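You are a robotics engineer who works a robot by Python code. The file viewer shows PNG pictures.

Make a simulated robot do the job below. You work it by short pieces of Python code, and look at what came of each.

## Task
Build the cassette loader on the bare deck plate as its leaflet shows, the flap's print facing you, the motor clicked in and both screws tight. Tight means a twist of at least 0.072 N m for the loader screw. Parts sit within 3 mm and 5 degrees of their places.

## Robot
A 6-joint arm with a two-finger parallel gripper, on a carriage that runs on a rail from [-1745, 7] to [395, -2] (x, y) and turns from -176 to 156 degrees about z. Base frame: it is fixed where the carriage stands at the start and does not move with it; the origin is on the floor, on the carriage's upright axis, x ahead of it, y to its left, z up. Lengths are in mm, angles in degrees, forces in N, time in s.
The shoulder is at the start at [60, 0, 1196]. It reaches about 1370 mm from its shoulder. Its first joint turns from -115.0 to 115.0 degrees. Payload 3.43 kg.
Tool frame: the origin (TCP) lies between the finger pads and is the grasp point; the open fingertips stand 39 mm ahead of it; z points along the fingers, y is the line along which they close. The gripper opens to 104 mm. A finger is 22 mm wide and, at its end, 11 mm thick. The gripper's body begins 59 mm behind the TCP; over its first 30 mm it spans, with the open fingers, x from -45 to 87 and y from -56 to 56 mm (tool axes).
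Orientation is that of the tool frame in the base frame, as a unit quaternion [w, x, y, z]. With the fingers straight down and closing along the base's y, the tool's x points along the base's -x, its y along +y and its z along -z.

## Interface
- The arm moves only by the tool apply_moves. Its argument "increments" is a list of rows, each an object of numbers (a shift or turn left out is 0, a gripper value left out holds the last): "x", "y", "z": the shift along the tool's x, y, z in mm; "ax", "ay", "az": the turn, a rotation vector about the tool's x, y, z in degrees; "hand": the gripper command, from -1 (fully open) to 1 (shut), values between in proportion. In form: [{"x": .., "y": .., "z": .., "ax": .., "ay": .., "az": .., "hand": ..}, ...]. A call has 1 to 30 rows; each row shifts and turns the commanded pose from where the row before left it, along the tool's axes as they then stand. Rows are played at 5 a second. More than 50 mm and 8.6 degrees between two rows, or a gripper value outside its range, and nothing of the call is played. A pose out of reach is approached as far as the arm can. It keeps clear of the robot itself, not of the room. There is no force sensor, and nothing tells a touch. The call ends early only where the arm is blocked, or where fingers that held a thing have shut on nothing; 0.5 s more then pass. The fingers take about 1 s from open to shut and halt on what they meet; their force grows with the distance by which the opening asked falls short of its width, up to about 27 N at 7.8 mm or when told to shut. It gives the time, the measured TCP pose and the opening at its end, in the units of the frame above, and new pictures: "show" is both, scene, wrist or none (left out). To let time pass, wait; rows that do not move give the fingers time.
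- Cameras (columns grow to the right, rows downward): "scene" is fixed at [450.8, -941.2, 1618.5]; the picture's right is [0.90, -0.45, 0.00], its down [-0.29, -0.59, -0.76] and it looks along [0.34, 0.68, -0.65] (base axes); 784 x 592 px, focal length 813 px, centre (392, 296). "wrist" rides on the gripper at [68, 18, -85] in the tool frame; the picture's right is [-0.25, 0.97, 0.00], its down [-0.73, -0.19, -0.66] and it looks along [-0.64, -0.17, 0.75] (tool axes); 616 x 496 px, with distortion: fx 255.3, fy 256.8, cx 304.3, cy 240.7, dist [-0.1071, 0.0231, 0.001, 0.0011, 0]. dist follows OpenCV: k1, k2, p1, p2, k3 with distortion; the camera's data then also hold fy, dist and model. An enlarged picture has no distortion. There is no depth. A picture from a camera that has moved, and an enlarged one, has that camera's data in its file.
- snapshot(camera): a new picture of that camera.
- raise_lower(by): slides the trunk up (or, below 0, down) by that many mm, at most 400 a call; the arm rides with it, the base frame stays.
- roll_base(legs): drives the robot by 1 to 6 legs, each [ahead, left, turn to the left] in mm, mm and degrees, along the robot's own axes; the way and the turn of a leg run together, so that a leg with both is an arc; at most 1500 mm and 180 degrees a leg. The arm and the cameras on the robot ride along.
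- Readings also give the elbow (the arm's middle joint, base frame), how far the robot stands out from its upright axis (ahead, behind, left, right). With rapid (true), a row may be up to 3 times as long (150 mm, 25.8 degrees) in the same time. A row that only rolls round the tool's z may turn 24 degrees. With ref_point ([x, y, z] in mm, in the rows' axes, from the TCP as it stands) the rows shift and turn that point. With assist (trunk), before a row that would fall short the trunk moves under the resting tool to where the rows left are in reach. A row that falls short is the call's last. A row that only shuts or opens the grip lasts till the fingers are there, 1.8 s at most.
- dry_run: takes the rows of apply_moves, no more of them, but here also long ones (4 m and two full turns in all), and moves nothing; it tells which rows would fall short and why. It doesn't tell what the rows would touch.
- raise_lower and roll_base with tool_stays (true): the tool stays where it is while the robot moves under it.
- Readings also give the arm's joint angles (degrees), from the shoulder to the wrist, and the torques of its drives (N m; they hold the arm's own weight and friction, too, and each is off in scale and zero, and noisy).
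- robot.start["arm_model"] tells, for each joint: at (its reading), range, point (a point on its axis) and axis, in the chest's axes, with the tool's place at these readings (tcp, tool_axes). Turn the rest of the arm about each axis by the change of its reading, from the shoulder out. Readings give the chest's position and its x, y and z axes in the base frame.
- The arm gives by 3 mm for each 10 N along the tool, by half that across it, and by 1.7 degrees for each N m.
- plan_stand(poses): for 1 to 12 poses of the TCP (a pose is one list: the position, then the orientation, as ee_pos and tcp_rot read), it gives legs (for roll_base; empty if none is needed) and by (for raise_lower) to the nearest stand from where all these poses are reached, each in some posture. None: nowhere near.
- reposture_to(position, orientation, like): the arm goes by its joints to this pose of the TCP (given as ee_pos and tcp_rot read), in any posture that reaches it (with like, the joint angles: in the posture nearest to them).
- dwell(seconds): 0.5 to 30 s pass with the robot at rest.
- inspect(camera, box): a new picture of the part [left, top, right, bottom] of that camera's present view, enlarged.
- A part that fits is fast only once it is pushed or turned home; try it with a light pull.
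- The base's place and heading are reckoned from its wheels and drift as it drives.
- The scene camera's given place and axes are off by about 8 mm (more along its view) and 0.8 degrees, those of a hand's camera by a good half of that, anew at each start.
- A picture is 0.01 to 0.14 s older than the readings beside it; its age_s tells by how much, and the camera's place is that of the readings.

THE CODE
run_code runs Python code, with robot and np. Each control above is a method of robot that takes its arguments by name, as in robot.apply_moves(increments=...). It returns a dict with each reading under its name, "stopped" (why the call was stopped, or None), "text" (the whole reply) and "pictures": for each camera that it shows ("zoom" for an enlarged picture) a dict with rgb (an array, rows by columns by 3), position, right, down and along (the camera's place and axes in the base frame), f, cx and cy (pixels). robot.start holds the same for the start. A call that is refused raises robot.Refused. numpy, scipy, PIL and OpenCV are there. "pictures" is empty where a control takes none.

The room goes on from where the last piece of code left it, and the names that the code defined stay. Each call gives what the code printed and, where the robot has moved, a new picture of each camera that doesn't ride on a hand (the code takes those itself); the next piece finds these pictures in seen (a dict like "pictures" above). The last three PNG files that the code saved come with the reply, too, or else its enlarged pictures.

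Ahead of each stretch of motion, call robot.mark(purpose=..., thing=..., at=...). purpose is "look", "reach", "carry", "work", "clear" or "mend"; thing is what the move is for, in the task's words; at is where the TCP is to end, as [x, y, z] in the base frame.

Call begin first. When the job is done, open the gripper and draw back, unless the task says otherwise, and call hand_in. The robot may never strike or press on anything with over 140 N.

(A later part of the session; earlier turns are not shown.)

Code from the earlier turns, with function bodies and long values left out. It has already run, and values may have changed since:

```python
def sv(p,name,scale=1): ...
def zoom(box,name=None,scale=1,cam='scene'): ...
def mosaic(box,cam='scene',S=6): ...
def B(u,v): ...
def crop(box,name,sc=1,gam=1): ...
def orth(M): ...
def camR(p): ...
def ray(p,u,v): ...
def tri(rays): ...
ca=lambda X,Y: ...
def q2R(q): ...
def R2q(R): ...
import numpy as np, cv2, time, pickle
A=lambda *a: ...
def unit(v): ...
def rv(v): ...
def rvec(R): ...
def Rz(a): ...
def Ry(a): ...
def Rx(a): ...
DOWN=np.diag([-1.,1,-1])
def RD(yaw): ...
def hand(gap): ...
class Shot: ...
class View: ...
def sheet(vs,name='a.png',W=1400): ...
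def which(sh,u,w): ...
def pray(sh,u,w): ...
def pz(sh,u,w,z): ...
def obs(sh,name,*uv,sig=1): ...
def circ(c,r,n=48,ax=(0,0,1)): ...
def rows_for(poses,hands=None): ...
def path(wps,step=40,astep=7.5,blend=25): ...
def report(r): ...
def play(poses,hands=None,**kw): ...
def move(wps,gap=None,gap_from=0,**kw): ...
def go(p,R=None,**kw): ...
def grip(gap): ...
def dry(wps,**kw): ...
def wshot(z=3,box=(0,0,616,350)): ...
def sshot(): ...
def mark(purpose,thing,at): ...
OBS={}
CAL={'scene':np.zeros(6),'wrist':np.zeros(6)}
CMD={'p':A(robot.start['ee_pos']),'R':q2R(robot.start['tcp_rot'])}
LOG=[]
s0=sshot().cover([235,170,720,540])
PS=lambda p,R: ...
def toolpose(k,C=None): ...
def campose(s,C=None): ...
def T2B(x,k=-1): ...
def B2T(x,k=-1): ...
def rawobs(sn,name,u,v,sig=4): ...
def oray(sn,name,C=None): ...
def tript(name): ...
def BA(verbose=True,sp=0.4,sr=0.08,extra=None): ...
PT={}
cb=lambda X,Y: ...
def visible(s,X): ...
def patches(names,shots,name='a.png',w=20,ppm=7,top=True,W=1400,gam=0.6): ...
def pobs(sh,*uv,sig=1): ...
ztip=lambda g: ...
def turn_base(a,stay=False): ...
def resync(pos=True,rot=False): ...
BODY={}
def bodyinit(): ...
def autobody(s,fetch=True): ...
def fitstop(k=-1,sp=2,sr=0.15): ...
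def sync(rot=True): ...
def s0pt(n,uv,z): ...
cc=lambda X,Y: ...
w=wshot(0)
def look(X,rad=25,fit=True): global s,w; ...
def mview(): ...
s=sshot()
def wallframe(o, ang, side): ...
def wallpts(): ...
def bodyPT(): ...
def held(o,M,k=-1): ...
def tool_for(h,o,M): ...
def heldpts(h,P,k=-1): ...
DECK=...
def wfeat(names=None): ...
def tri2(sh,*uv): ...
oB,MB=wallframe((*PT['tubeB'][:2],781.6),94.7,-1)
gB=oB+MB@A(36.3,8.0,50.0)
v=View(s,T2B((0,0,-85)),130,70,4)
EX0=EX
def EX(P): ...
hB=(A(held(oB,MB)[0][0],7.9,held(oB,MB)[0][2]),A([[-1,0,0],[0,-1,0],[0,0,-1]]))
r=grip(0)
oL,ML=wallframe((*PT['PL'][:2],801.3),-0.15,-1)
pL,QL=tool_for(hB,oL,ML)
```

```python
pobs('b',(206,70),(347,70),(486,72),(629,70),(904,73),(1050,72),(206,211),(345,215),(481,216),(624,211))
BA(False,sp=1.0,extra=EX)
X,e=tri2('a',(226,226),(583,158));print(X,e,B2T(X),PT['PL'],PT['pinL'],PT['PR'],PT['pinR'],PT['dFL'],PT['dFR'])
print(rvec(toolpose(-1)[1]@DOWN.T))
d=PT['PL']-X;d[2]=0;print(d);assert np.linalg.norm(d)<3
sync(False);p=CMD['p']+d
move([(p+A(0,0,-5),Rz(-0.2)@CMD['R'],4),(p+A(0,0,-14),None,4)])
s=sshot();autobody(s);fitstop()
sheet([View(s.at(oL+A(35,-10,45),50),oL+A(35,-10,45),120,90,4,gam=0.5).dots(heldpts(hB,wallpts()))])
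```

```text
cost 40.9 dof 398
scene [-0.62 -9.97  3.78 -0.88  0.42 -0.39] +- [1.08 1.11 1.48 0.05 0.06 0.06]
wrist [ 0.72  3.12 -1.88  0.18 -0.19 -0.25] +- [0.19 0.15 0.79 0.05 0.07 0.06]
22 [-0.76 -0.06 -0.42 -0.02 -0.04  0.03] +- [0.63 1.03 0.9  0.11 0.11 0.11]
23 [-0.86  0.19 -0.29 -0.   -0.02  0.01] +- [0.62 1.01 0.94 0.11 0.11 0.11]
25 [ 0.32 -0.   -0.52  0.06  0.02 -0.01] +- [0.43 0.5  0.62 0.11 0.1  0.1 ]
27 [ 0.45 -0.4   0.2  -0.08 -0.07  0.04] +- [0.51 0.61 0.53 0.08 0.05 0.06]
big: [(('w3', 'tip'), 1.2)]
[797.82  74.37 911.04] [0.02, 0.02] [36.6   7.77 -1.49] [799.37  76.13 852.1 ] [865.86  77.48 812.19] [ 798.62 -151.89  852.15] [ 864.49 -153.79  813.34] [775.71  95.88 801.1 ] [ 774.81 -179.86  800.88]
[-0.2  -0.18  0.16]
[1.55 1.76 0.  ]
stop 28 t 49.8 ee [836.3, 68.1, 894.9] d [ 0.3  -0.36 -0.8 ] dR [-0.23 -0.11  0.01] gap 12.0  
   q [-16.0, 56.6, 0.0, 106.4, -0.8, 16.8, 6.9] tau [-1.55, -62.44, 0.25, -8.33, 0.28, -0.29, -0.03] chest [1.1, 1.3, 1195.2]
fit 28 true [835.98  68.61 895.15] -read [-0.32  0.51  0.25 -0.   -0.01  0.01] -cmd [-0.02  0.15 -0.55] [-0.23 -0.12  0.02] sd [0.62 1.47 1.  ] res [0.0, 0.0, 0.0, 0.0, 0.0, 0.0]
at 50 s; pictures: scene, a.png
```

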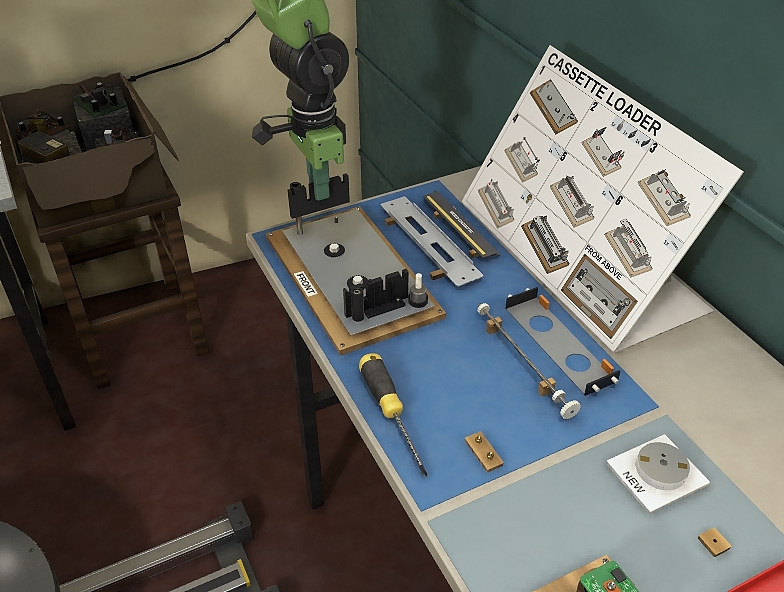

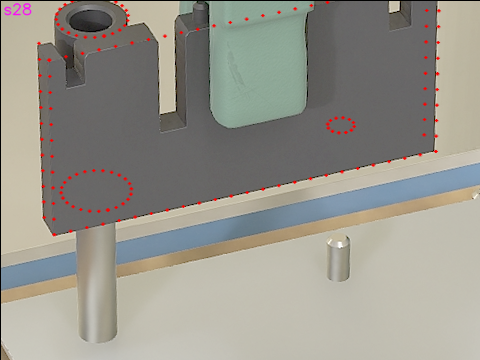

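```python
p=CMD['p']+A(-0.2,-0.1,0)
move([((p[0],p[1],866),None,10),((p[0],p[1],850.3),None,4)])
look([PT['PL']+A(0,0,-5),PT['PL']+A(0,0,-40),PT['PL']+A(66,0,-40)],22)
sheet([View(s,oL+A(35,-10,25),120,80,4,gam=0.5).dots(oL+wallpts()@ML.T),View(w,oL+A(0,0,52),30,30,8,top=True)])
vs=[View(x,(1010,-330,783.5),240,90,3,top=True) for x in ('s0','w2','w1','w3')]
vs+=[View('w4',(990,-410,790),80,60,6),View('w5',(990,-410,790),70,60,6),View('w12',(1000,-240,790),80,60,6)]
sheet(vs,'b.png',1440)
```

```text
stop 29 t 51.7 ee [835.1, 67.3, 852.2] d [-0.7  -1.06  1.9 ] dR [-0.23 -0.11  0.01] gap 12.0  
   q [-16.0, 60.0, 0.0, 105.6, -0.8, 14.3, 6.9] tau [-1.45, -59.76, -0.43, -6.22, -0.35, 0.2, 0.25] chest [0.8, 1.2, 1195.3]
fit 29 true [835.58  67.58 852.66] -read [ 0.48  0.28  0.46 -0.01 -0.    0.02] -cmd [-0.22 -0.78  2.36] [-0.24 -0.12  0.03] sd [0.61 1.45 1.05] res [0.0, 0.0, 0.0, 0.0, 0.0, 0.1]
at 52 s; pictures: scene, a.png, b.png
```

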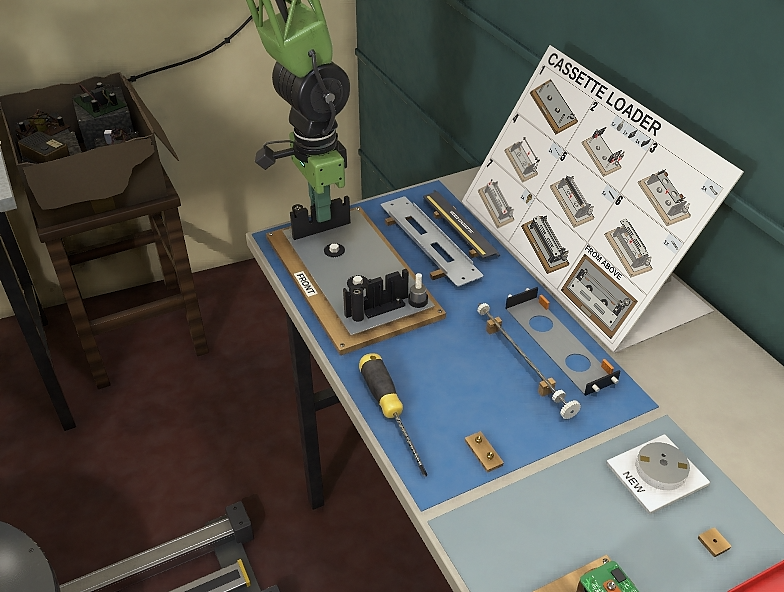

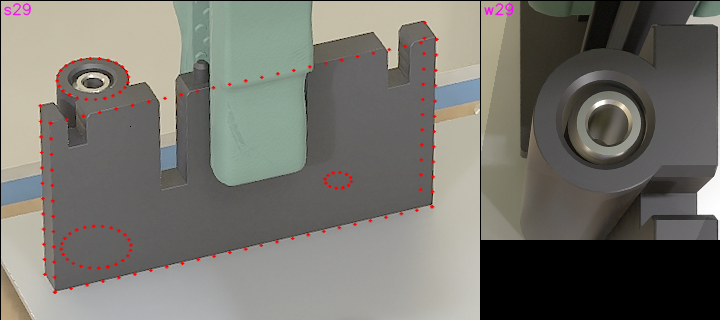

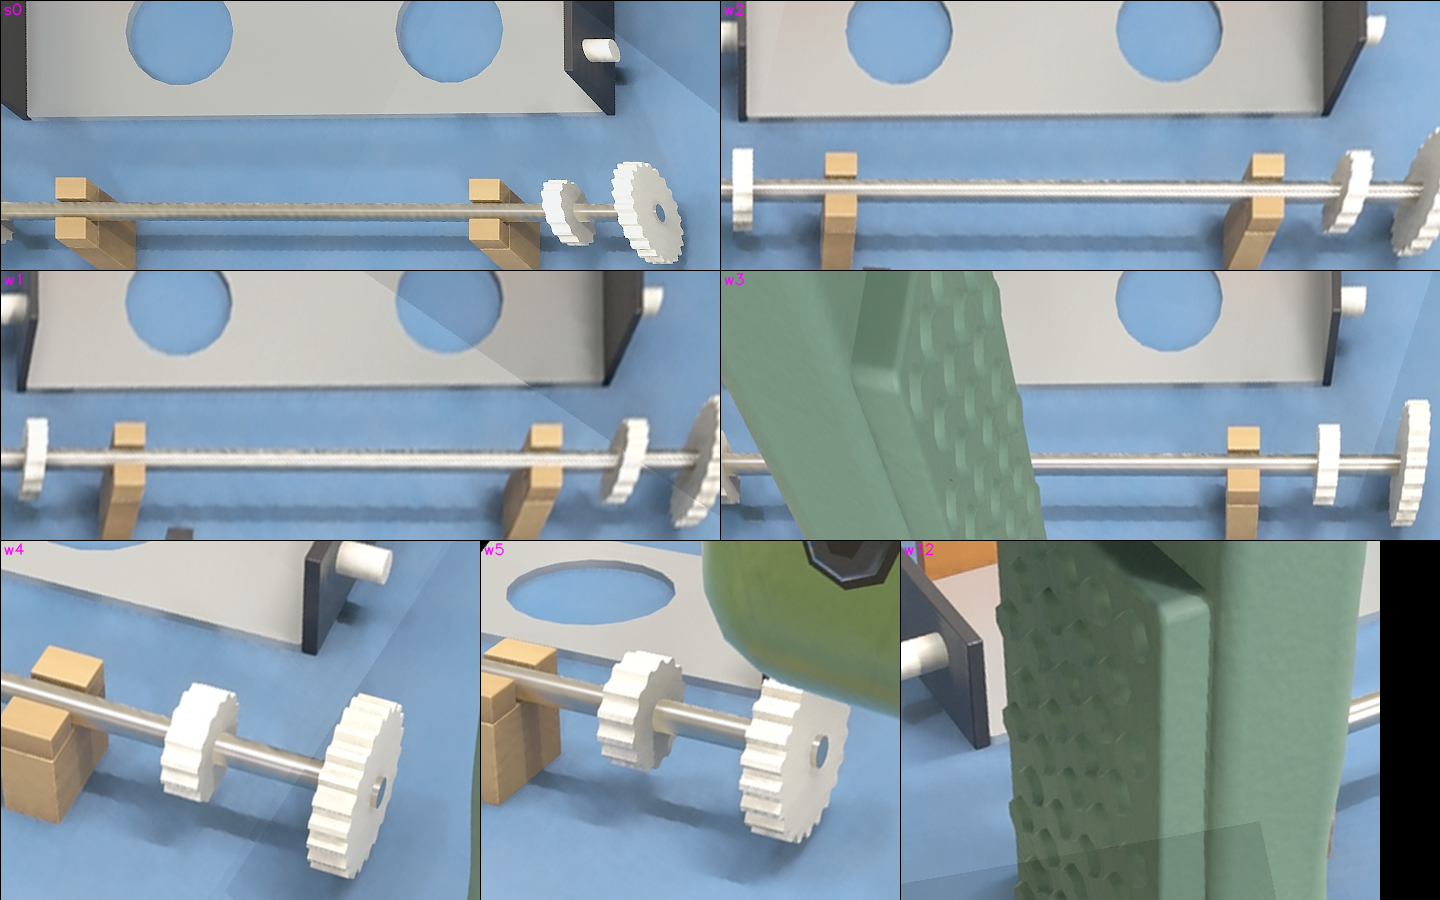

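```python
vs=[View('s0',(1050,-315,783.4),235,100,5.9,top=True),View('w2',(1050,-315,783.4),235,100,5.9,top=True)]
sheet(vs)
def sray(u,v): o,R=s0.pose();return o,unit(R@A((u-392)/813.3,(v-296)/813.3,1))
def onplane(r,p,n): o,d=r;return o+d*((A(p)-o)@A(n))/(d@A(n))
a=onplane(sray(614,351),(0,0,781),(0,0,1));b=onplane(sray(462,202),(0,0,781),(0,0,1))
print(a,b,onplane(sray(744,171),a,b-a),onplane(sray(550.5,45),b,b-a))
```

```text
[1107.28 -362.66  781.  ] [1099.97   56.01  781.  ] [1260.71 -359.98 1040.7 ] [1251.38   58.66 1042.75]
at 52 s; pictures: a.png
```

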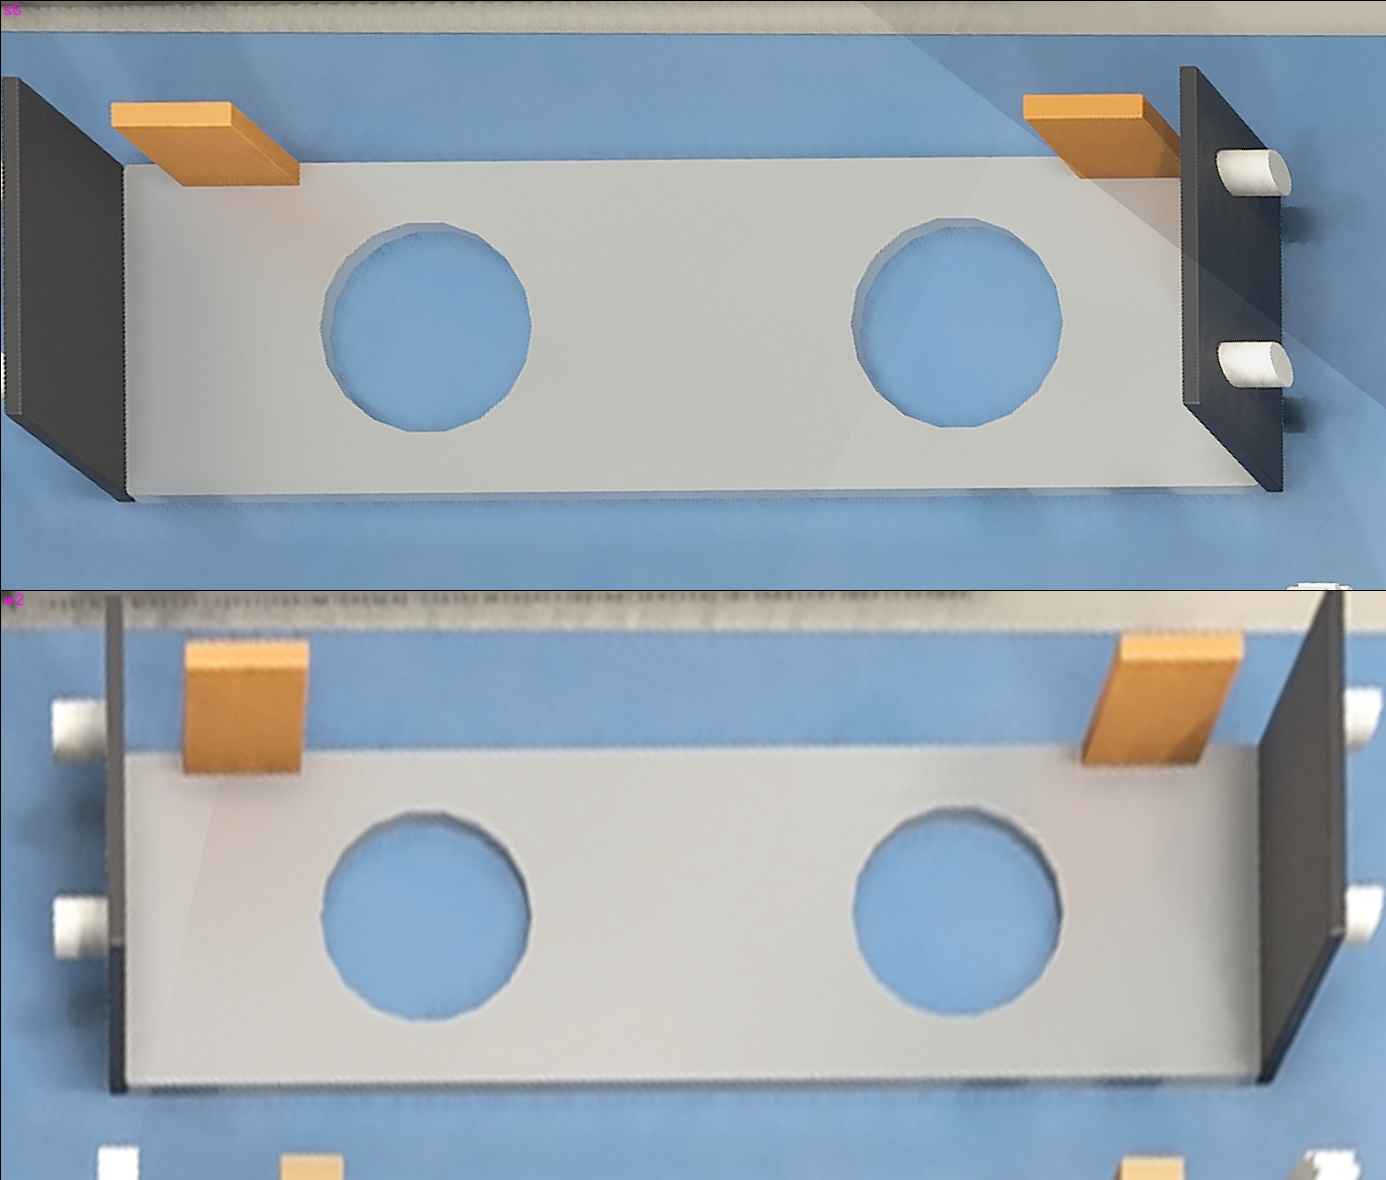

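```python
obs('a','thL',(426,327.5),(426,916));obs('a','thR',(957,322.5),(958,911))
for n in('thL','thR'): PT[n],e=tript(n);print(PT[n],e)
print(tri2('a',(1280,364),(1374,912)),tri2('a',(1278,173),(1373,714)),tri2('a',(1198,403),(1343,932)))
oT=A(1044.9,-314.7,781.4)
mark('clear','left side wall',(835.5,68,900))
go(CMD['p']+A(0,-0.5,1.7),gap=32)
mark('reach','cassette tray',oT+A(0,0,30))
move([((836,67,899),RD(0),25),((940,-130,915),RD(50)),(oT+A(-2,4,90),RD(90.45)),(oT+A(0,0,40),None,20)],astep=8.3,gap=66,gap_from=4)
look([oT+A(-33,0,5),oT+A(33,0,5)],20)
DECK=['FR','BR','FL','BL','dFR','dFL','hubR','hubL','PL','PR','tpR','tpR2','tpL','tpL2','sc1','sc2','mat1','thL','thR']
wfeat()
def tips(g=None):
    g=LOG[-1]['r']['finger_gap'] if g is None else g
    return A([(a*10.6,b*(g/2+0.8),ztip(g)) for a in(1,-1) for b in (1,-1)])
sheet([View(x,oT+A(0,0,10),100,60,6).dots(T2B(tips()),r=1.5) for x in (w,s)])
print(PT['T_f4pp'],PT['T_f3pp'])
```

```text
[1044.51 -269.75  783.49] [0.08, 0.08]
[1045.27 -359.84  783.59] [0.06, 0.06]
(array([1029.57, -422.53,  796.17]), [0.18, 0.18]) (array([1061.43, -422.23,  796.36]), [0.3, 0.3]) (array([1018.21, -413.39,  802.98]), [0.08, 0.08])
stop 30 t 52.4 ee [836.4, 68.9, 850.9] d [ 0.6   1.04 -1.1 ] dR [-0.11 -0.11  0.01] gap 32.2  
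   q [-16.0, 60.1, 0.0, 105.6, -0.5, 14.3, 6.6] tau [-0.43, -62.55, 0.32, -6.7, 0.03, 0.02, -0.08] chest [1.0, 1.3, 1195.2]
stop 31 t 56.3 ee [1046.1, -311.8, 823.6] d [1.2 2.9 2.2] dR [ 0.    0.   -0.13] gap 65.8  
   q [6.8, 74.6, 0.0, 61.2, 0.1, 44.2, -107.3] tau [-0.27, -74.29, -0.27, -14.08, -0.1, 0.07, -0.01] chest [1.1, 1.3, 1195.2]
fit 31 true [1046.45 -312.21  822.94] -read [ 0.35 -0.41 -0.66 -0.01 -0.02 -0.  ] -cmd [1.55 2.49 1.54] [-0.01 -0.02 -0.13] sd [0.8  0.8  0.92] res [0.0, 0.0, 0.0, 0.0, 0.0, 0.1, 0.0, 0.1]
[10.56 30.9  31.08] [10.6  52.72 39.07]
at 56 s; pictures: scene, b.png, a.png
```

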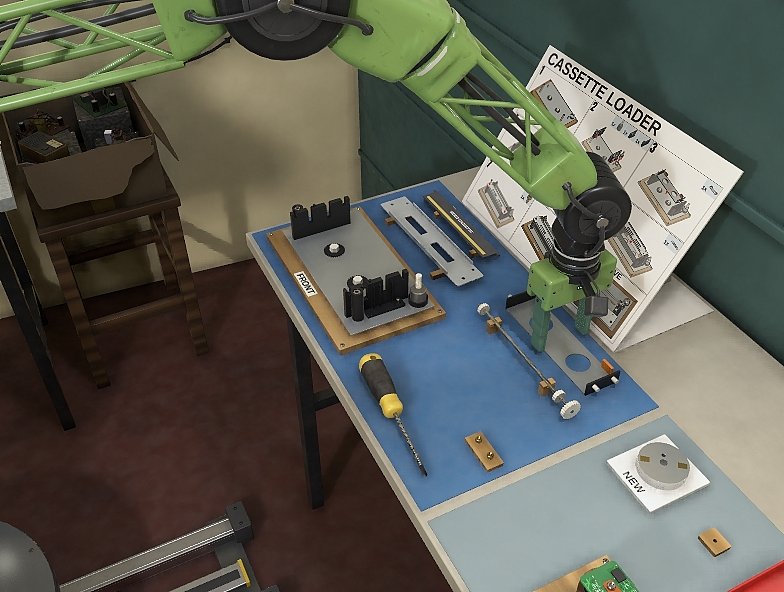

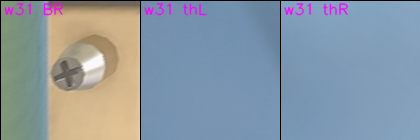

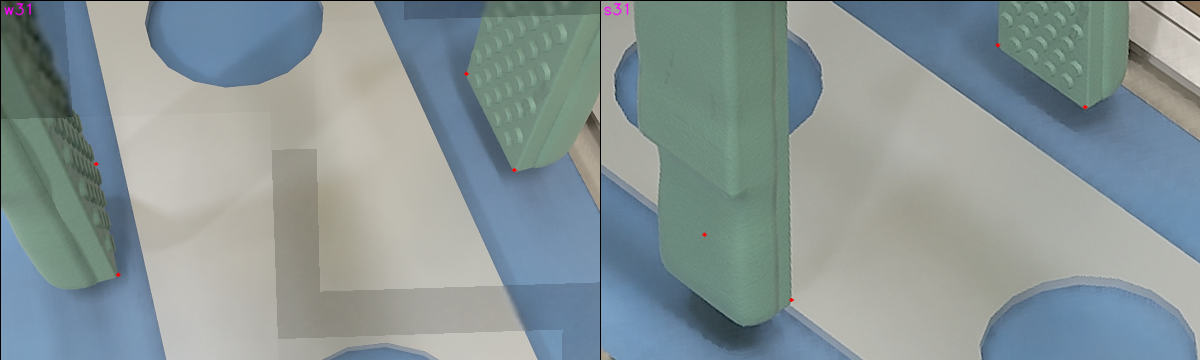

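```python
pobs('b',(68,74));fitstop();sync(False)
move([((1044.9,-314.5,816),Rz(0.1)@CMD['R'],5),((1044.9,-314.5,810.3),None,3)],gap=62)
r=grip(0)
look([oT+A(-28,0,5),oT+A(28,0,5)],12)
sheet([View(x,oT+A(d,-5,5),35,30,9) for x in (w,s) for d in (-28,28)])
```

```text
fit 31 true [1046.68 -312.    822.68] -read [ 0.58 -0.2  -0.92 -0.01 -0.04 -0.02] -cmd [1.78 2.7  1.28] [-0.01 -0.04 -0.14] sd [0.19 0.33 0.32] res [0.0, 0.0, 0.0, 0.0, 0.0, 0.1, 0.0, 0.0, 0.0]
stop 32 t 57.4 ee [1043.2, -316.7, 814.0] d [-1.7 -2.2  3.7] dR [ 0.    0.   -0.39] gap 62.0  
   q [7.1, 75.2, 0.0, 60.9, 0.0, 43.9, -107.5] tau [0.19, -65.23, 0.56, -11.03, 0.0, -0.1, -0.07] chest [-0.7, -0.2, 1196.7]
stop 33 t 58.7 ee [1043.4, -317.3, 812.2] d [-1.5 -2.8  1.9] dR [ 0.    0.   -0.06] gap 56.3  
   q [7.1, 75.2, 0.0, 61.0, 0.0, 43.8, -107.8] tau [-0.29, -67.18, -0.39, -11.05, -0.09, -0.64, 0.01] chest [-0.6, -0.2, 1196.5]
fit 33 true [1043.75 -316.51  812.6 ] -read [ 0.35  0.79  0.4  -0.03 -0.02  0.02] -cmd [-1.15 -2.01  2.3 ] [-0.03 -0.02 -0.04] sd [0.8  0.8  0.93] res [0.0, 0.0, 0.0, 0.0, 0.0, 0.0, 0.0, 0.1]
at 59 s; pictures: scene, a.png
```

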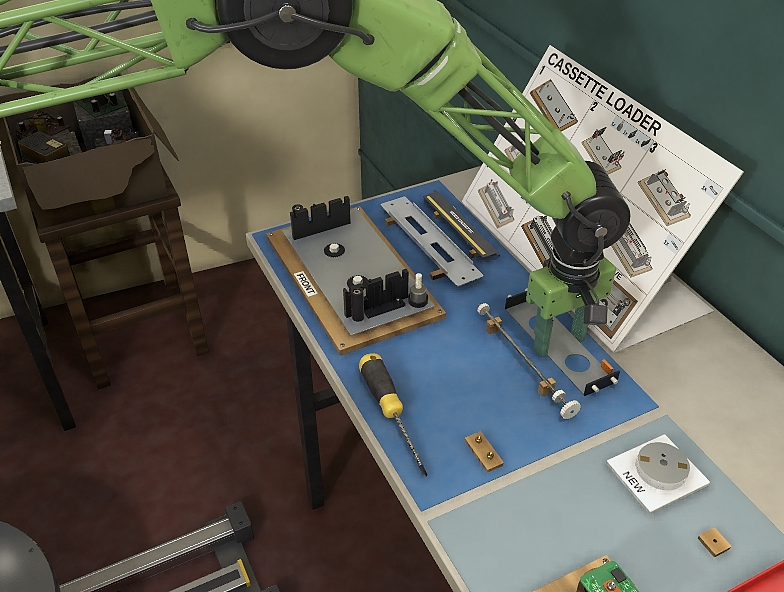

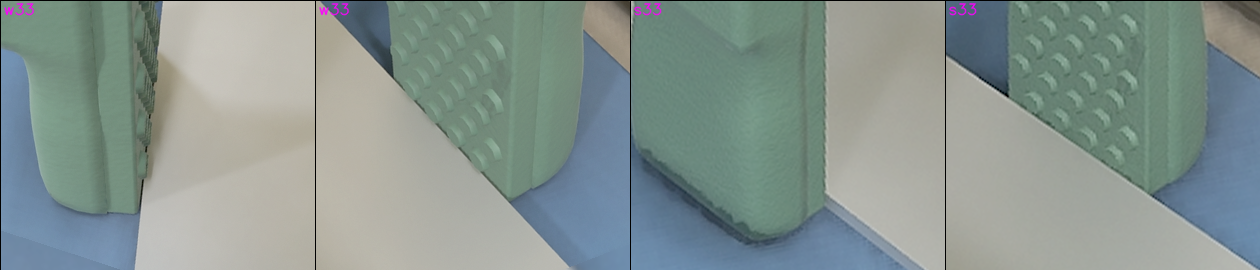

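```python
DA=-np.degrees(np.arctan2(*(PT['PL']-PT['PR'])[:2]));DO=A(*((PT['PL']+PT['PR'])/2)[:2],801.3);DM=Rz(DA);print(DA,DO)
D=lambda *x:DO+A(*x)@DM.T
mark('carry','cassette tray',D(33,-2,48.5))
move([((1044.5,-315,830),None,8),((1025,-295,905),None,25),(D(36,-5,112),RD(90+DA),32),(D(33,-1,96),None,10)])
look([D(33,-104,60),D(33,104,60)],40)
def traypts():
    P=[]
    for sy in (1,-1):
        for sx in (1,-1):
            P.append(circ((16*sx,107.5*sy,14.8),3.1,10,(0,1,0)));P.append([(28*sx,98.5*sy,z) for z in np.linspace(0,22,6)])
        P.append([(x,98.5*sy,22) for x in np.linspace(-28,28,12)]);P.append(circ((0,45*sy,2),17.8,20))
    return np.vstack(P)
def slotpts():
    return D([(u,sy*y,z) for sy in(1,-1) for y in (100,107.8) for us,zs in (((13.5,20.5,45.5,52.5),(29,40,50.5)),((-10.7,-5.2),(44,50.5)),((74,80),(43,50.5))) for u in us for z in zs])
hT=(A(-1.8,0,31.0),RD(90).T)
sheet([View(x,D(33,y,58),85,60,8,gam=0.55).dots(heldpts(hT,traypts())).dots(slotpts(),(0,255,0)) for x,y in ((w,104),(s,-104),(w,-104),(s,104))])
DECK=DECK[:-2];wfeat()
```

```text
-0.18976105428717258 [799.   -37.88 801.3 ]
stop 34 t 62.8 ee [829.7, -41.2, 897.6] d [-2.29 -2.21  0.3 ] dR [-0.08 -0.24  0.19] gap 56.3  
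   q [-7.9, 56.2, 0.0, 107.7, -0.3, 15.9, -92.0] tau [-0.61, -62.21, 0.5, -7.23, -0.03, 0.05, -0.01] chest [-0.2, -0.3, 1196.5]
fit 34 true [830.52 -41.26 896.65] -read [ 0.82 -0.06 -0.95 -0.02  0.03 -0.  ] -cmd [-1.47 -2.27 -0.65] [-0.1  -0.22  0.19] sd [0.46 1.03 0.74] res [0.0, 0.0, 0.0, 0.1, 0.0, 0.0, 0.0, 0.1]
at 63 s; pictures: scene, a.png, b.png
```

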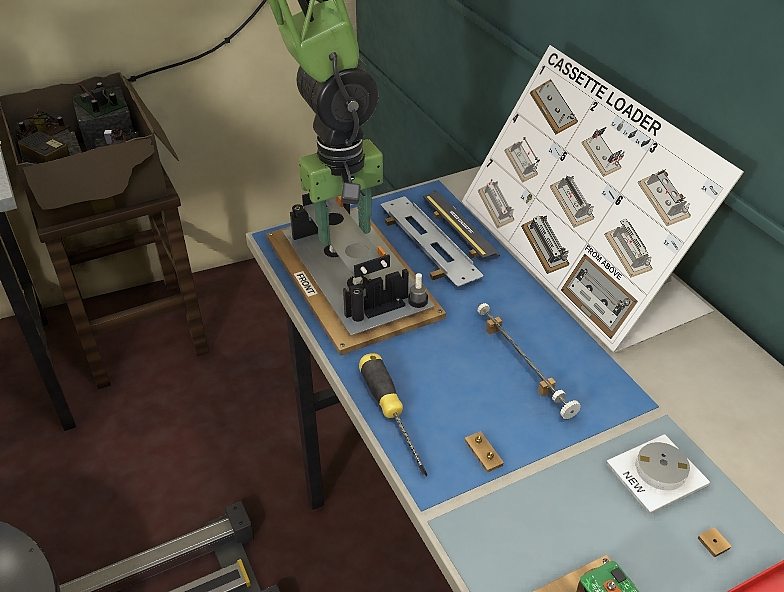

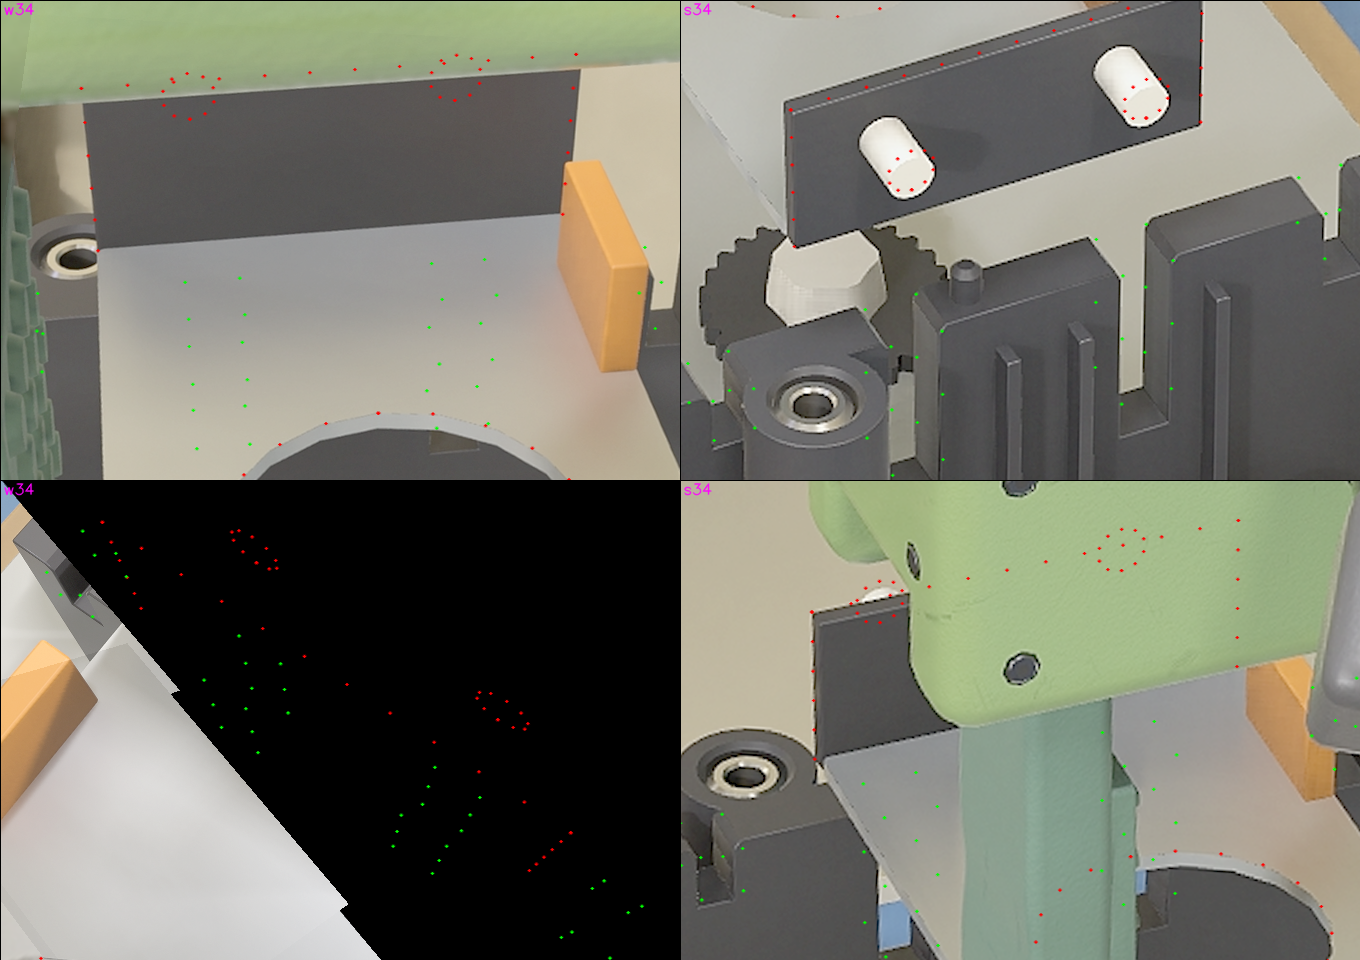

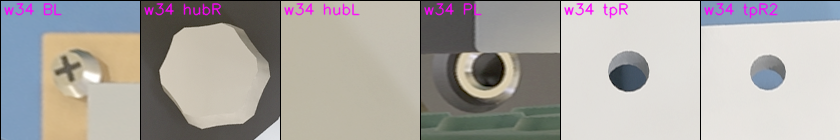

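```python
pobs('b',(67,68),(209,72),(489,71),(628,71),(767,72));fitstop();sync()
pT,QT=tool_for(hT,D(33.2,0,0),DM);print(pT)
move([(pT+A(0,0,57),QT,5),(pT+A(0,0,43.5),None,4)])
look([D(33,-104,55),D(33,104,55)],35)
sheet([View(x,D(33,y,52),80,50,8,gam=0.55).dots(heldpts(hT,traypts())).dots(slotpts(),(0,255,0)) for x,y in ((w,104),(s,-104))])
print((heldpts(hT,A([[0,100,0],[0,-100,0]]))-DO)@DM)
```

```text
fit 34 true [830.55 -41.37 896.66] -read [ 0.85 -0.17 -0.94 -0.08  0.01 -0.02] -cmd [-1.44 -2.38 -0.64] [-0.16 -0.24  0.17] sd [0.1  0.17 0.16] res [0.0, 0.0, 0.0, 0.1, 0.0, 0.0, 0.0, 0.1, 0.3, 0.2, 0.1, 0.0, 0.2]
[832.19 -39.79 832.3 ]
stop 35 t 64.5 ee [831.8, -39.6, 874.2] d [-0.39  0.19 -1.6 ] dR [-0.08 -0.08 -0.3 ] gap 56.3  
   q [-8.0, 58.0, 0.0, 107.1, -0.3, 14.7, -91.4] tau [-1.16, -63.5, 0.3, -6.82, 0.01, -0.01, 0.06] chest [0.9, -0.9, 1196.3]
fit 35 true [831.99 -39.64 873.74] -read [ 0.19 -0.04 -0.46 -0.01 -0.02 -0.01] -cmd [-0.2   0.15 -2.06] [-0.09 -0.1  -0.3 ] sd [0.46 1.03 0.76] res [0.0, 0.0, 0.0, 0.0, 0.1, 0.0, 0.1, 0.1]
[[ 33.6  100.09  41.27]
 [ 32.54 -99.9   41.59]]
at 65 s; pictures: scene, a.png
```

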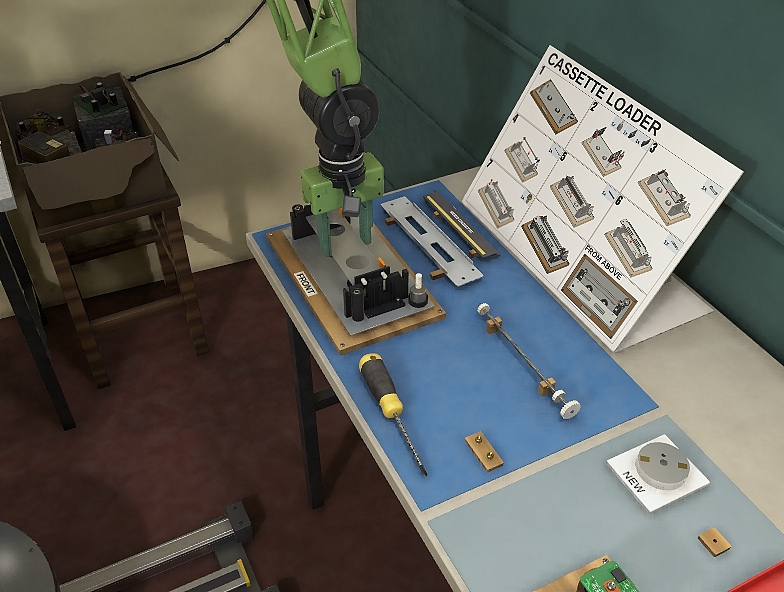

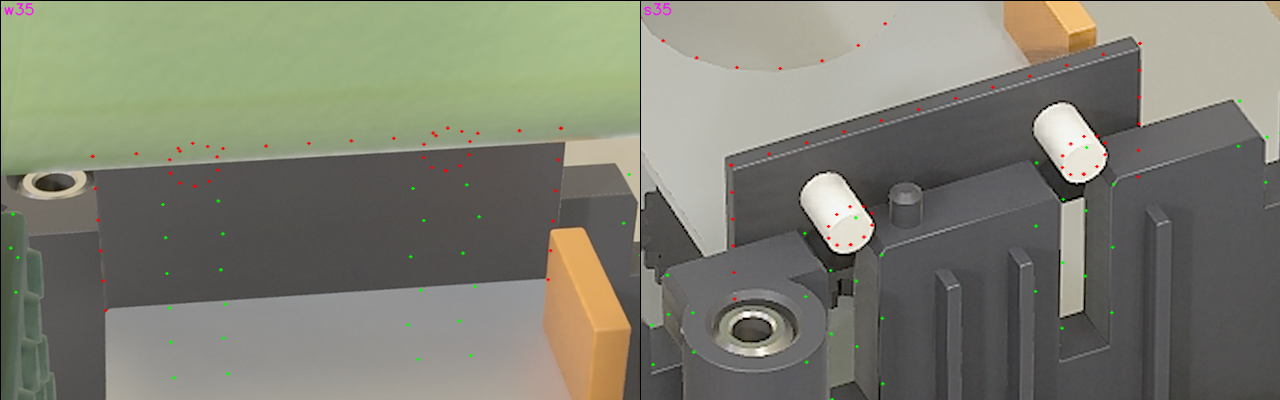

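```python
p=CMD['p']
move([((p[0],p[1],868),Rz(0.22)@CMD['R'],3),((p[0],p[1],851),None,7),((p[0],p[1],845.8),None,3)])
look([D(33,-104,40),D(33,104,40)],35)
sheet([View(x,D(33,y,38),80,50,6,gam=0.55).dots(heldpts(hT,traypts())) for x,y in ((w,104),(s,-104))])
print((heldpts(hT,A([[0,100,0],[0,-100,0]]))-DO)@DM)
s.at((975,-325,800),125)
sheet([View(x,(975,-335,800),270,46,5,top=True) for x in (s,'w2','w4')],'b.png')
```

```text
stop 36 t 66.4 ee [830.8, -37.8, 845.2] d [-1.39  1.99 -0.6 ] dR [-0.    0.16 -0.19] gap 56.3  
   q [-8.1, 60.3, 0.0, 106.5, -0.2, 13.2, -91.6] tau [-0.3, -61.52, 0.22, -6.89, -0.64, 0.14, 0.62] chest [0.7, -0.8, 1196.4]
fit 36 true [831.67 -38.52 845.24] -read [ 0.87 -0.72  0.04 -0.05 -0.12  0.02] -cmd [-0.52  1.27 -0.56] [-0.05  0.04 -0.17] sd [0.47 1.04 0.8 ] res [0.1, 0.0, 0.0, 0.0, 0.1, 0.1, 0.1, 0.0]
[[ 32.56 101.24  12.85]
 [ 32.74 -98.76  13.03]]
at 66 s; pictures: scene, a.png, b.png
```

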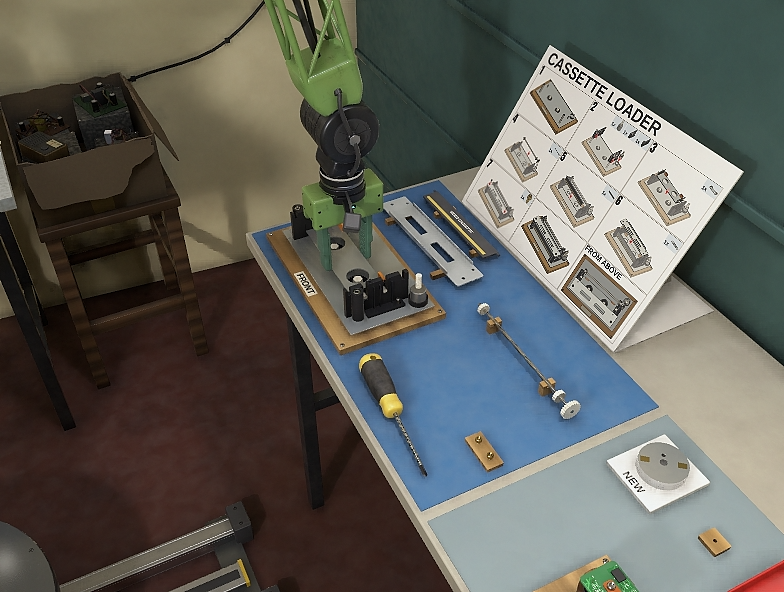

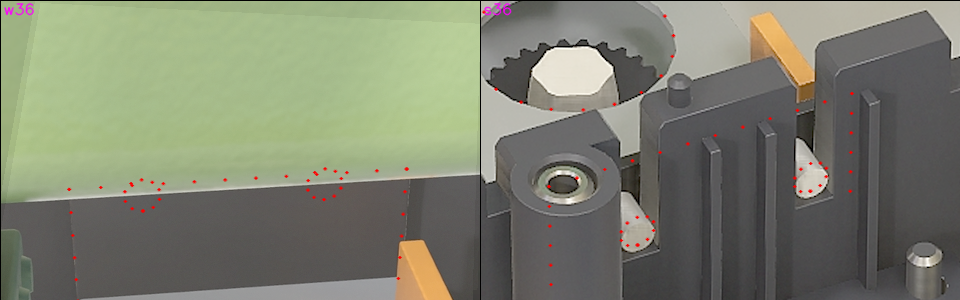

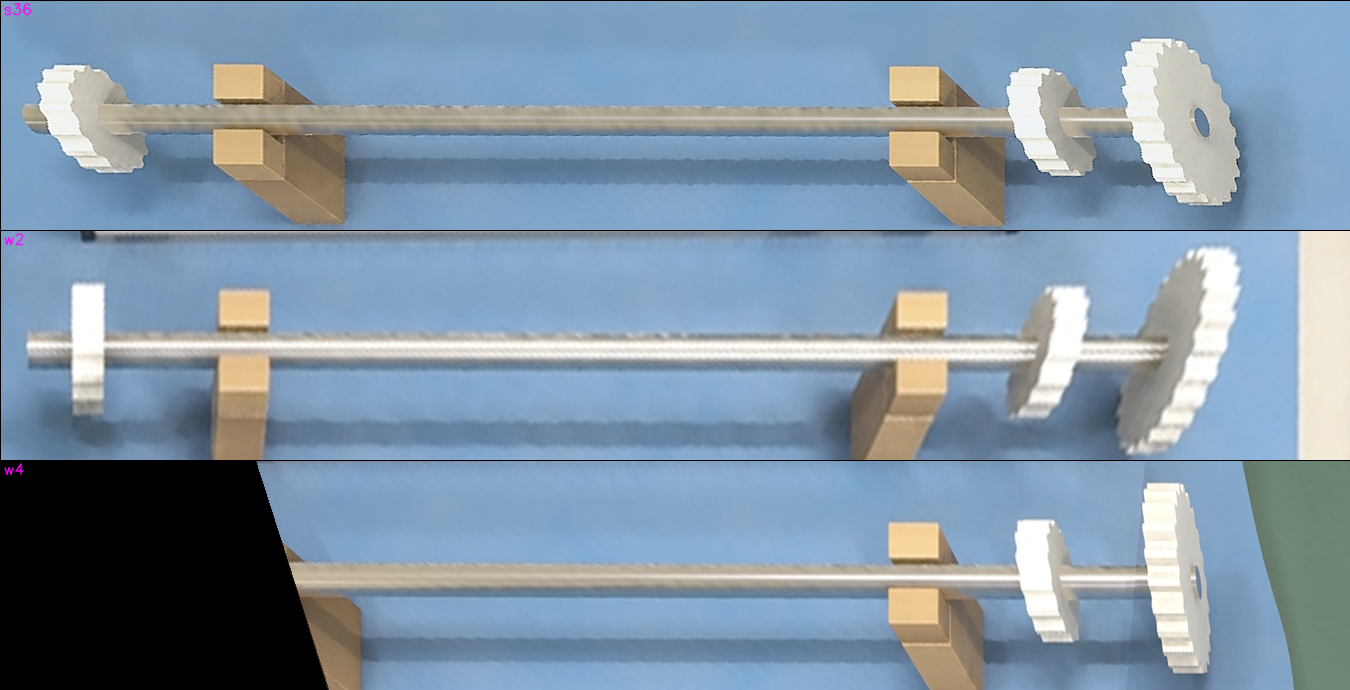

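```python
print(tri2('b',(1202,122),(1199,581)))
oS=A(974.0,-313.8,799.9);MS=Rz(-0.2)
mark('clear','cassette tray',D(33,0,95))
go(CMD['p'],Rz(-0.25)@CMD['R'],gap=67)
gS=oS+MS@A(0,-10,11);mark('reach','gear shaft',gS)
ps=path([(D(35,-2,92),None,25),((935,-220,905),None),(gS+A(0,2,45),RD(89.8)),(gS,None,15)])
play(ps,[hand(28) if i>=4 else None for i in range(len(ps))])
def shaftpts():
    P=[circ((0,y,0),9.3,16,(0,1,0)) for y in (93,-99)]+[circ((0,-125.6,0),15,20,(0,1,0)),circ((0,-126.4,0),2.5,8,(0,1,0)),circ((0,108.3,0),2.5,8,(0,1,0))]
    return np.vstack(P+[[(0,y,0) for y in np.linspace(-90,90,19)]])
look([oS+A(0,96,0),oS+A(0,-110,0)],20)
s.at(D(33,0,25),110,3)
sheet([View(x,oS+A(0,y,0),55,45,7).dots(oS+shaftpts()@MS.T) for x,y in ((w,96),(s,-110))]+[View(s,D(33,0,25),220,200,2.8).dots(D(33,0,12.3)+traypts()@DM.T)])
```

```text
(array([ 974.33, -439.71,  799.17]), [0.2, 0.2])
stop 37 t 67.0 ee [831.4, -38.7, 845.2] d [-0.79  1.09 -0.6 ] dR [ 0.    0.16 -0.1 ] gap 67.0  
   q [-8.1, 60.4, 0.0, 106.5, -0.3, 13.2, -91.5] tau [0.13, -62.79, 0.62, -6.2, 0.05, -0.01, -0.01] chest [0.7, -0.9, 1196.3]
stop 38 t 70.5 ee [973.9, -321.9, 807.4] d [-0.07  1.9  -3.5 ] dR [0.   0.16 0.04] gap 28.4  
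   q [8.7, 71.1, 0.0, 74.6, -0.1, 34.3, -108.5] tau [-0.69, -72.13, -0.53, -11.69, 0.02, -0.07, -0.09] chest [0.7, -0.9, 1196.3]
fit 38 true [ 973.72 -322.08  808.31] -read [-0.18 -0.18  0.91 -0.06 -0.14  0.01] -cmd [-0.25  1.72 -2.59] [-0.06  0.03  0.05] sd [0.71 0.79 0.93] res [0.1, 0.0, 0.0, 0.1, 0.1, 0.0, 0.1, 0.1]
at 70 s; pictures: scene, a.png
```

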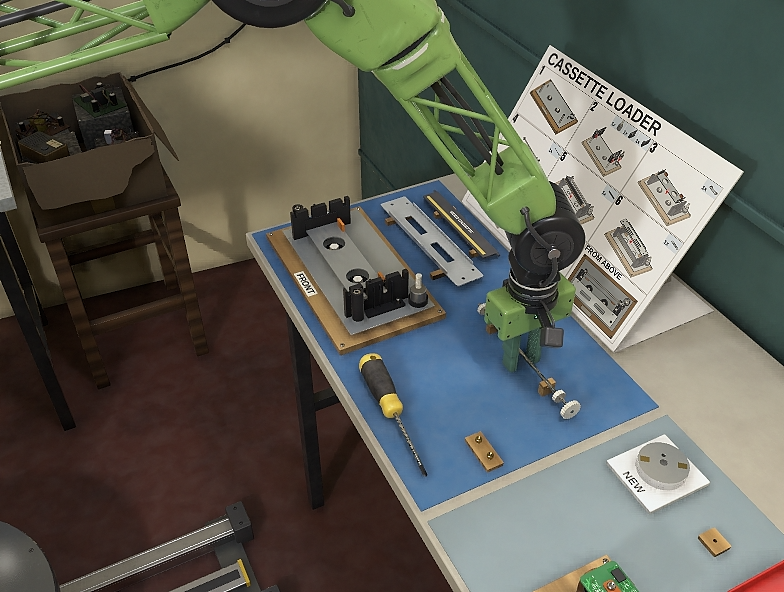

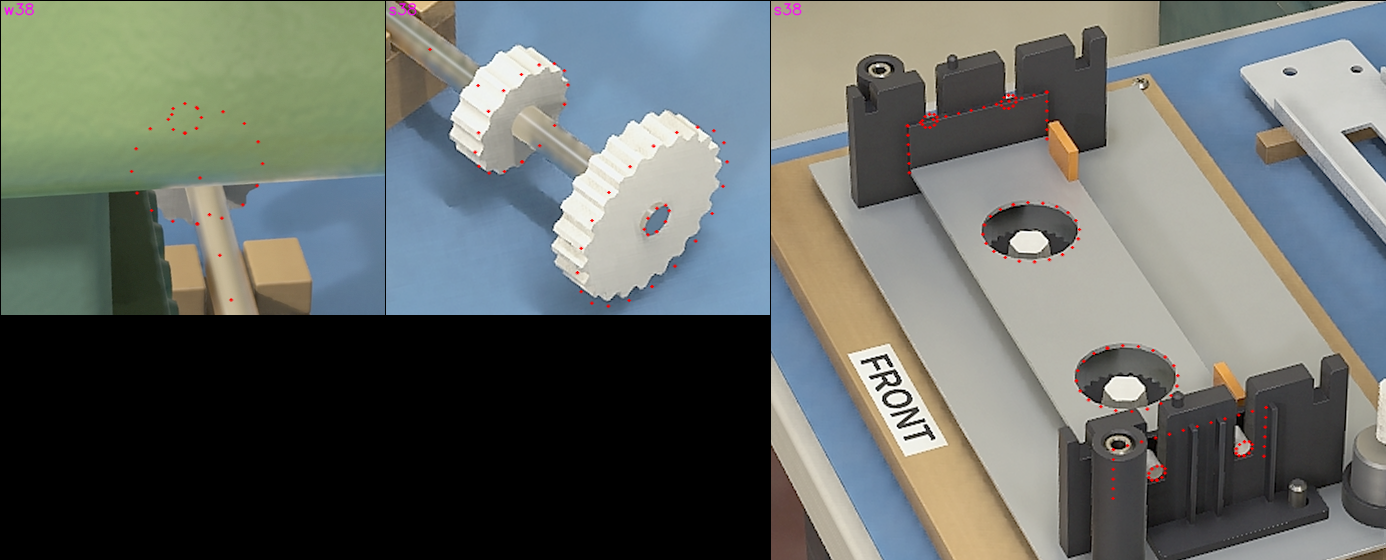

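```python
hS=(held(oS,MS)[0]*A(1,0,1),RD(90).T);print(hS[0])
for y in (104,-104): s.at(D(77,y,48));s.at(D(-8,y,48))
sheet([View(s,D(u,y,48),25,25,12,gam=0.5).dots(slotpts(),(0,255,0)) for u in (77,-8) for y in (104,-104)],'c.png')
r=grip(0);assert 2.5<r['finger_gap']<7
sync(False)
pS,QS=tool_for(hS,D(77,0,0),DM);mark('carry','gear shaft',pS+A(0,0,45))
move([(CMD['p']+A(0,0,20),None,10),((955,-295,895),None,30),(pS+A(2,-4,92),QS,35),(pS+A(0,0,70),None,10)])
look([D(77,-110,60),D(77,104,60)],25)
sheet([View(x,D(77,y,58),58,50,8,gam=0.55).dots(heldpts(hS,shaftpts())).dots(slotpts(),(0,255,0)) for x,y in ((w,104),(s,-112),(s,104))])
wfeat()
```

```text
[-8.29 -0.    8.4 ]
stop 39 t 71.2 ee [974.0, -321.9, 807.1] d [ 0.03  1.9  -3.8 ] dR [0.   0.16 0.04] gap 4.7  
   q [8.7, 71.1, 0.0, 74.6, -0.1, 34.3, -108.5] tau [-0.65, -71.3, -0.08, -11.41, 0.13, 0.07, -0.06] chest [0.8, -0.9, 1196.3]
stop 40 t 74.9 ee [873.5, -47.9, 881.2] d [-2.47 -1.48  1.5 ] dR [ 0.08  0.24 -0.13] gap 4.7  
   q [-7.5, 58.9, 0.0, 101.0, 0.3, 20.3, -92.7] tau [-0.92, -64.11, 0.14, -8.16, 0.04, 0.08, 0.03] chest [0.8, -0.9, 1196.3]
fit 40 true [874.63 -47.87 881.05] -read [ 1.13  0.03 -0.15 -0.03 -0.05  0.05] -cmd [-1.34 -1.45  1.35] [ 0.06  0.19 -0.08] sd [0.52 1.03 0.76] res [0.0, 0.1, 0.0, 0.0, 0.0, 0.0, 0.0, 0.1]
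at 75 s; pictures: scene, c.png, a.png, b.png
```

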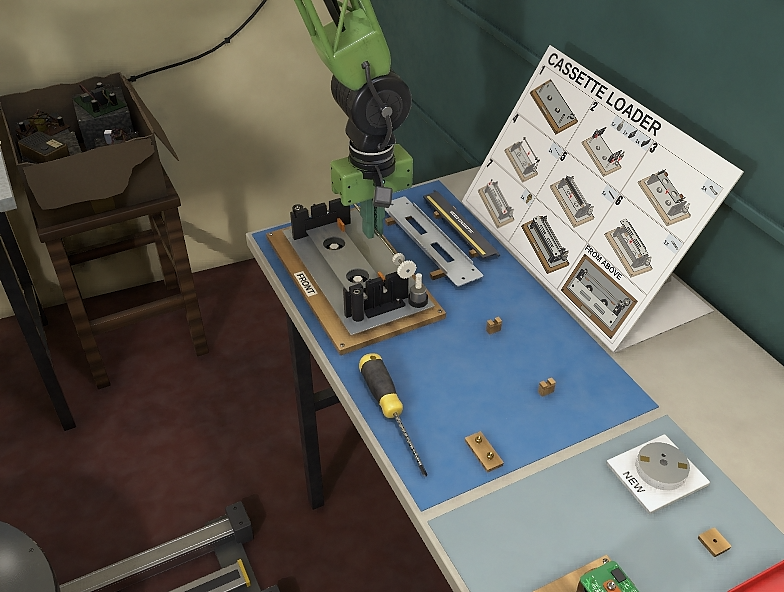

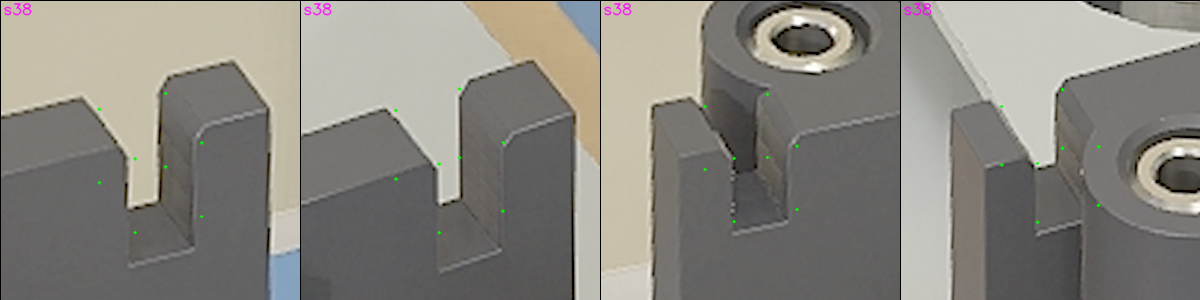

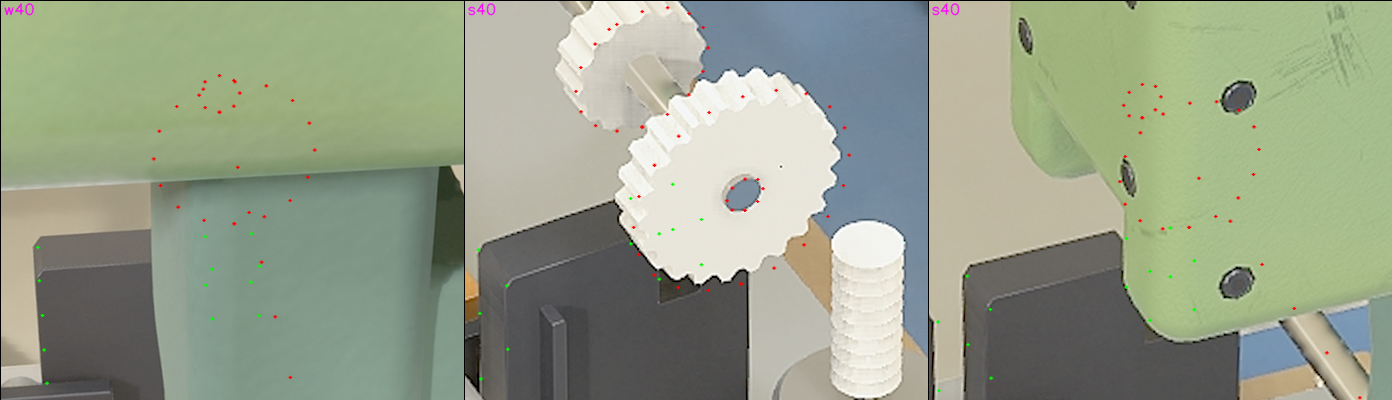

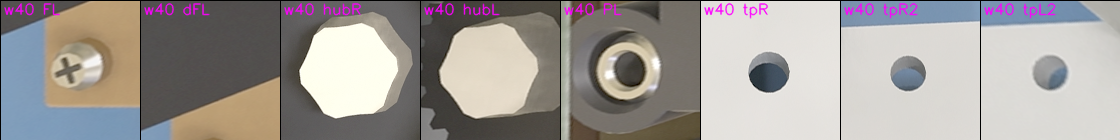

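```python
pobs('b',(67,72),(349,72),(489,71),(629,70),(769,72),(908,73),(1051,73));fitstop();sync(False)
print(rvec(toolpose(-1)[1]@QS.T))
pS,QS=tool_for(hS,D(76.9,0,0),Rz(0.1)@DM)
CMD['R']=Rz(rvec(toolpose(-1)[1]@CMD['R'].T)[2])@CMD['R']
move([(pS+A(0,0,65),QS,4),(pS+A(0,0,57),None,3)])
look([D(77,-110,55),D(77,104,55)],25)
sheet([View(x,D(77,y,52),58,50,8,gam=0.55).dots(heldpts(hS,shaftpts())).dots(slotpts(),(0,255,0)) for x,y in ((s,-108),(s,90))])
print((heldpts(hS,A([[0,100,0],[0,-100,0]]))-DO)@DM)
```

```text
fit 40 true [874.69 -47.99 881.14] -read [ 1.19 -0.09 -0.06 -0.05 -0.11  0.04] -cmd [-1.28 -1.57  1.44] [ 0.03  0.13 -0.09] sd [0.07 0.13 0.12] res [0.0, 0.0, 0.1, 0.1, 0.0, 0.0, 0.1, 0.1, 0.1, 0.2, 0.0, 0.1, 0.1, 0.1, 0.1]
[ 0.03  0.13 -0.09]
stop 41 t 76.4 ee [877.3, -48.1, 867.0] d [ 1.42 -1.68  0.3 ] dR [ 0.08  0.24 -0.23] gap 4.7  
   q [-7.5, 60.0, 0.0, 100.2, 0.3, 19.9, -92.6] tau [-0.74, -63.87, -0.08, -8.42, -0.03, -0.02, 0.01] chest [0.8, -0.9, 1196.3]
fit 41 true [877.75 -47.24 867.87] -read [ 0.45  0.86  0.87 -0.03 -0.05  0.03] -cmd [ 1.87 -0.82  1.17] [ 0.05  0.19 -0.21] sd [0.53 1.04 0.78] res [0.0, 0.0, 0.0, 0.0, 0.0, 0.0, 0.1, 0.1]
[[  78.96   99.19   58.27]
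 [  78.59 -100.81   58.09]]
at 76 s; pictures: scene, a.png
```

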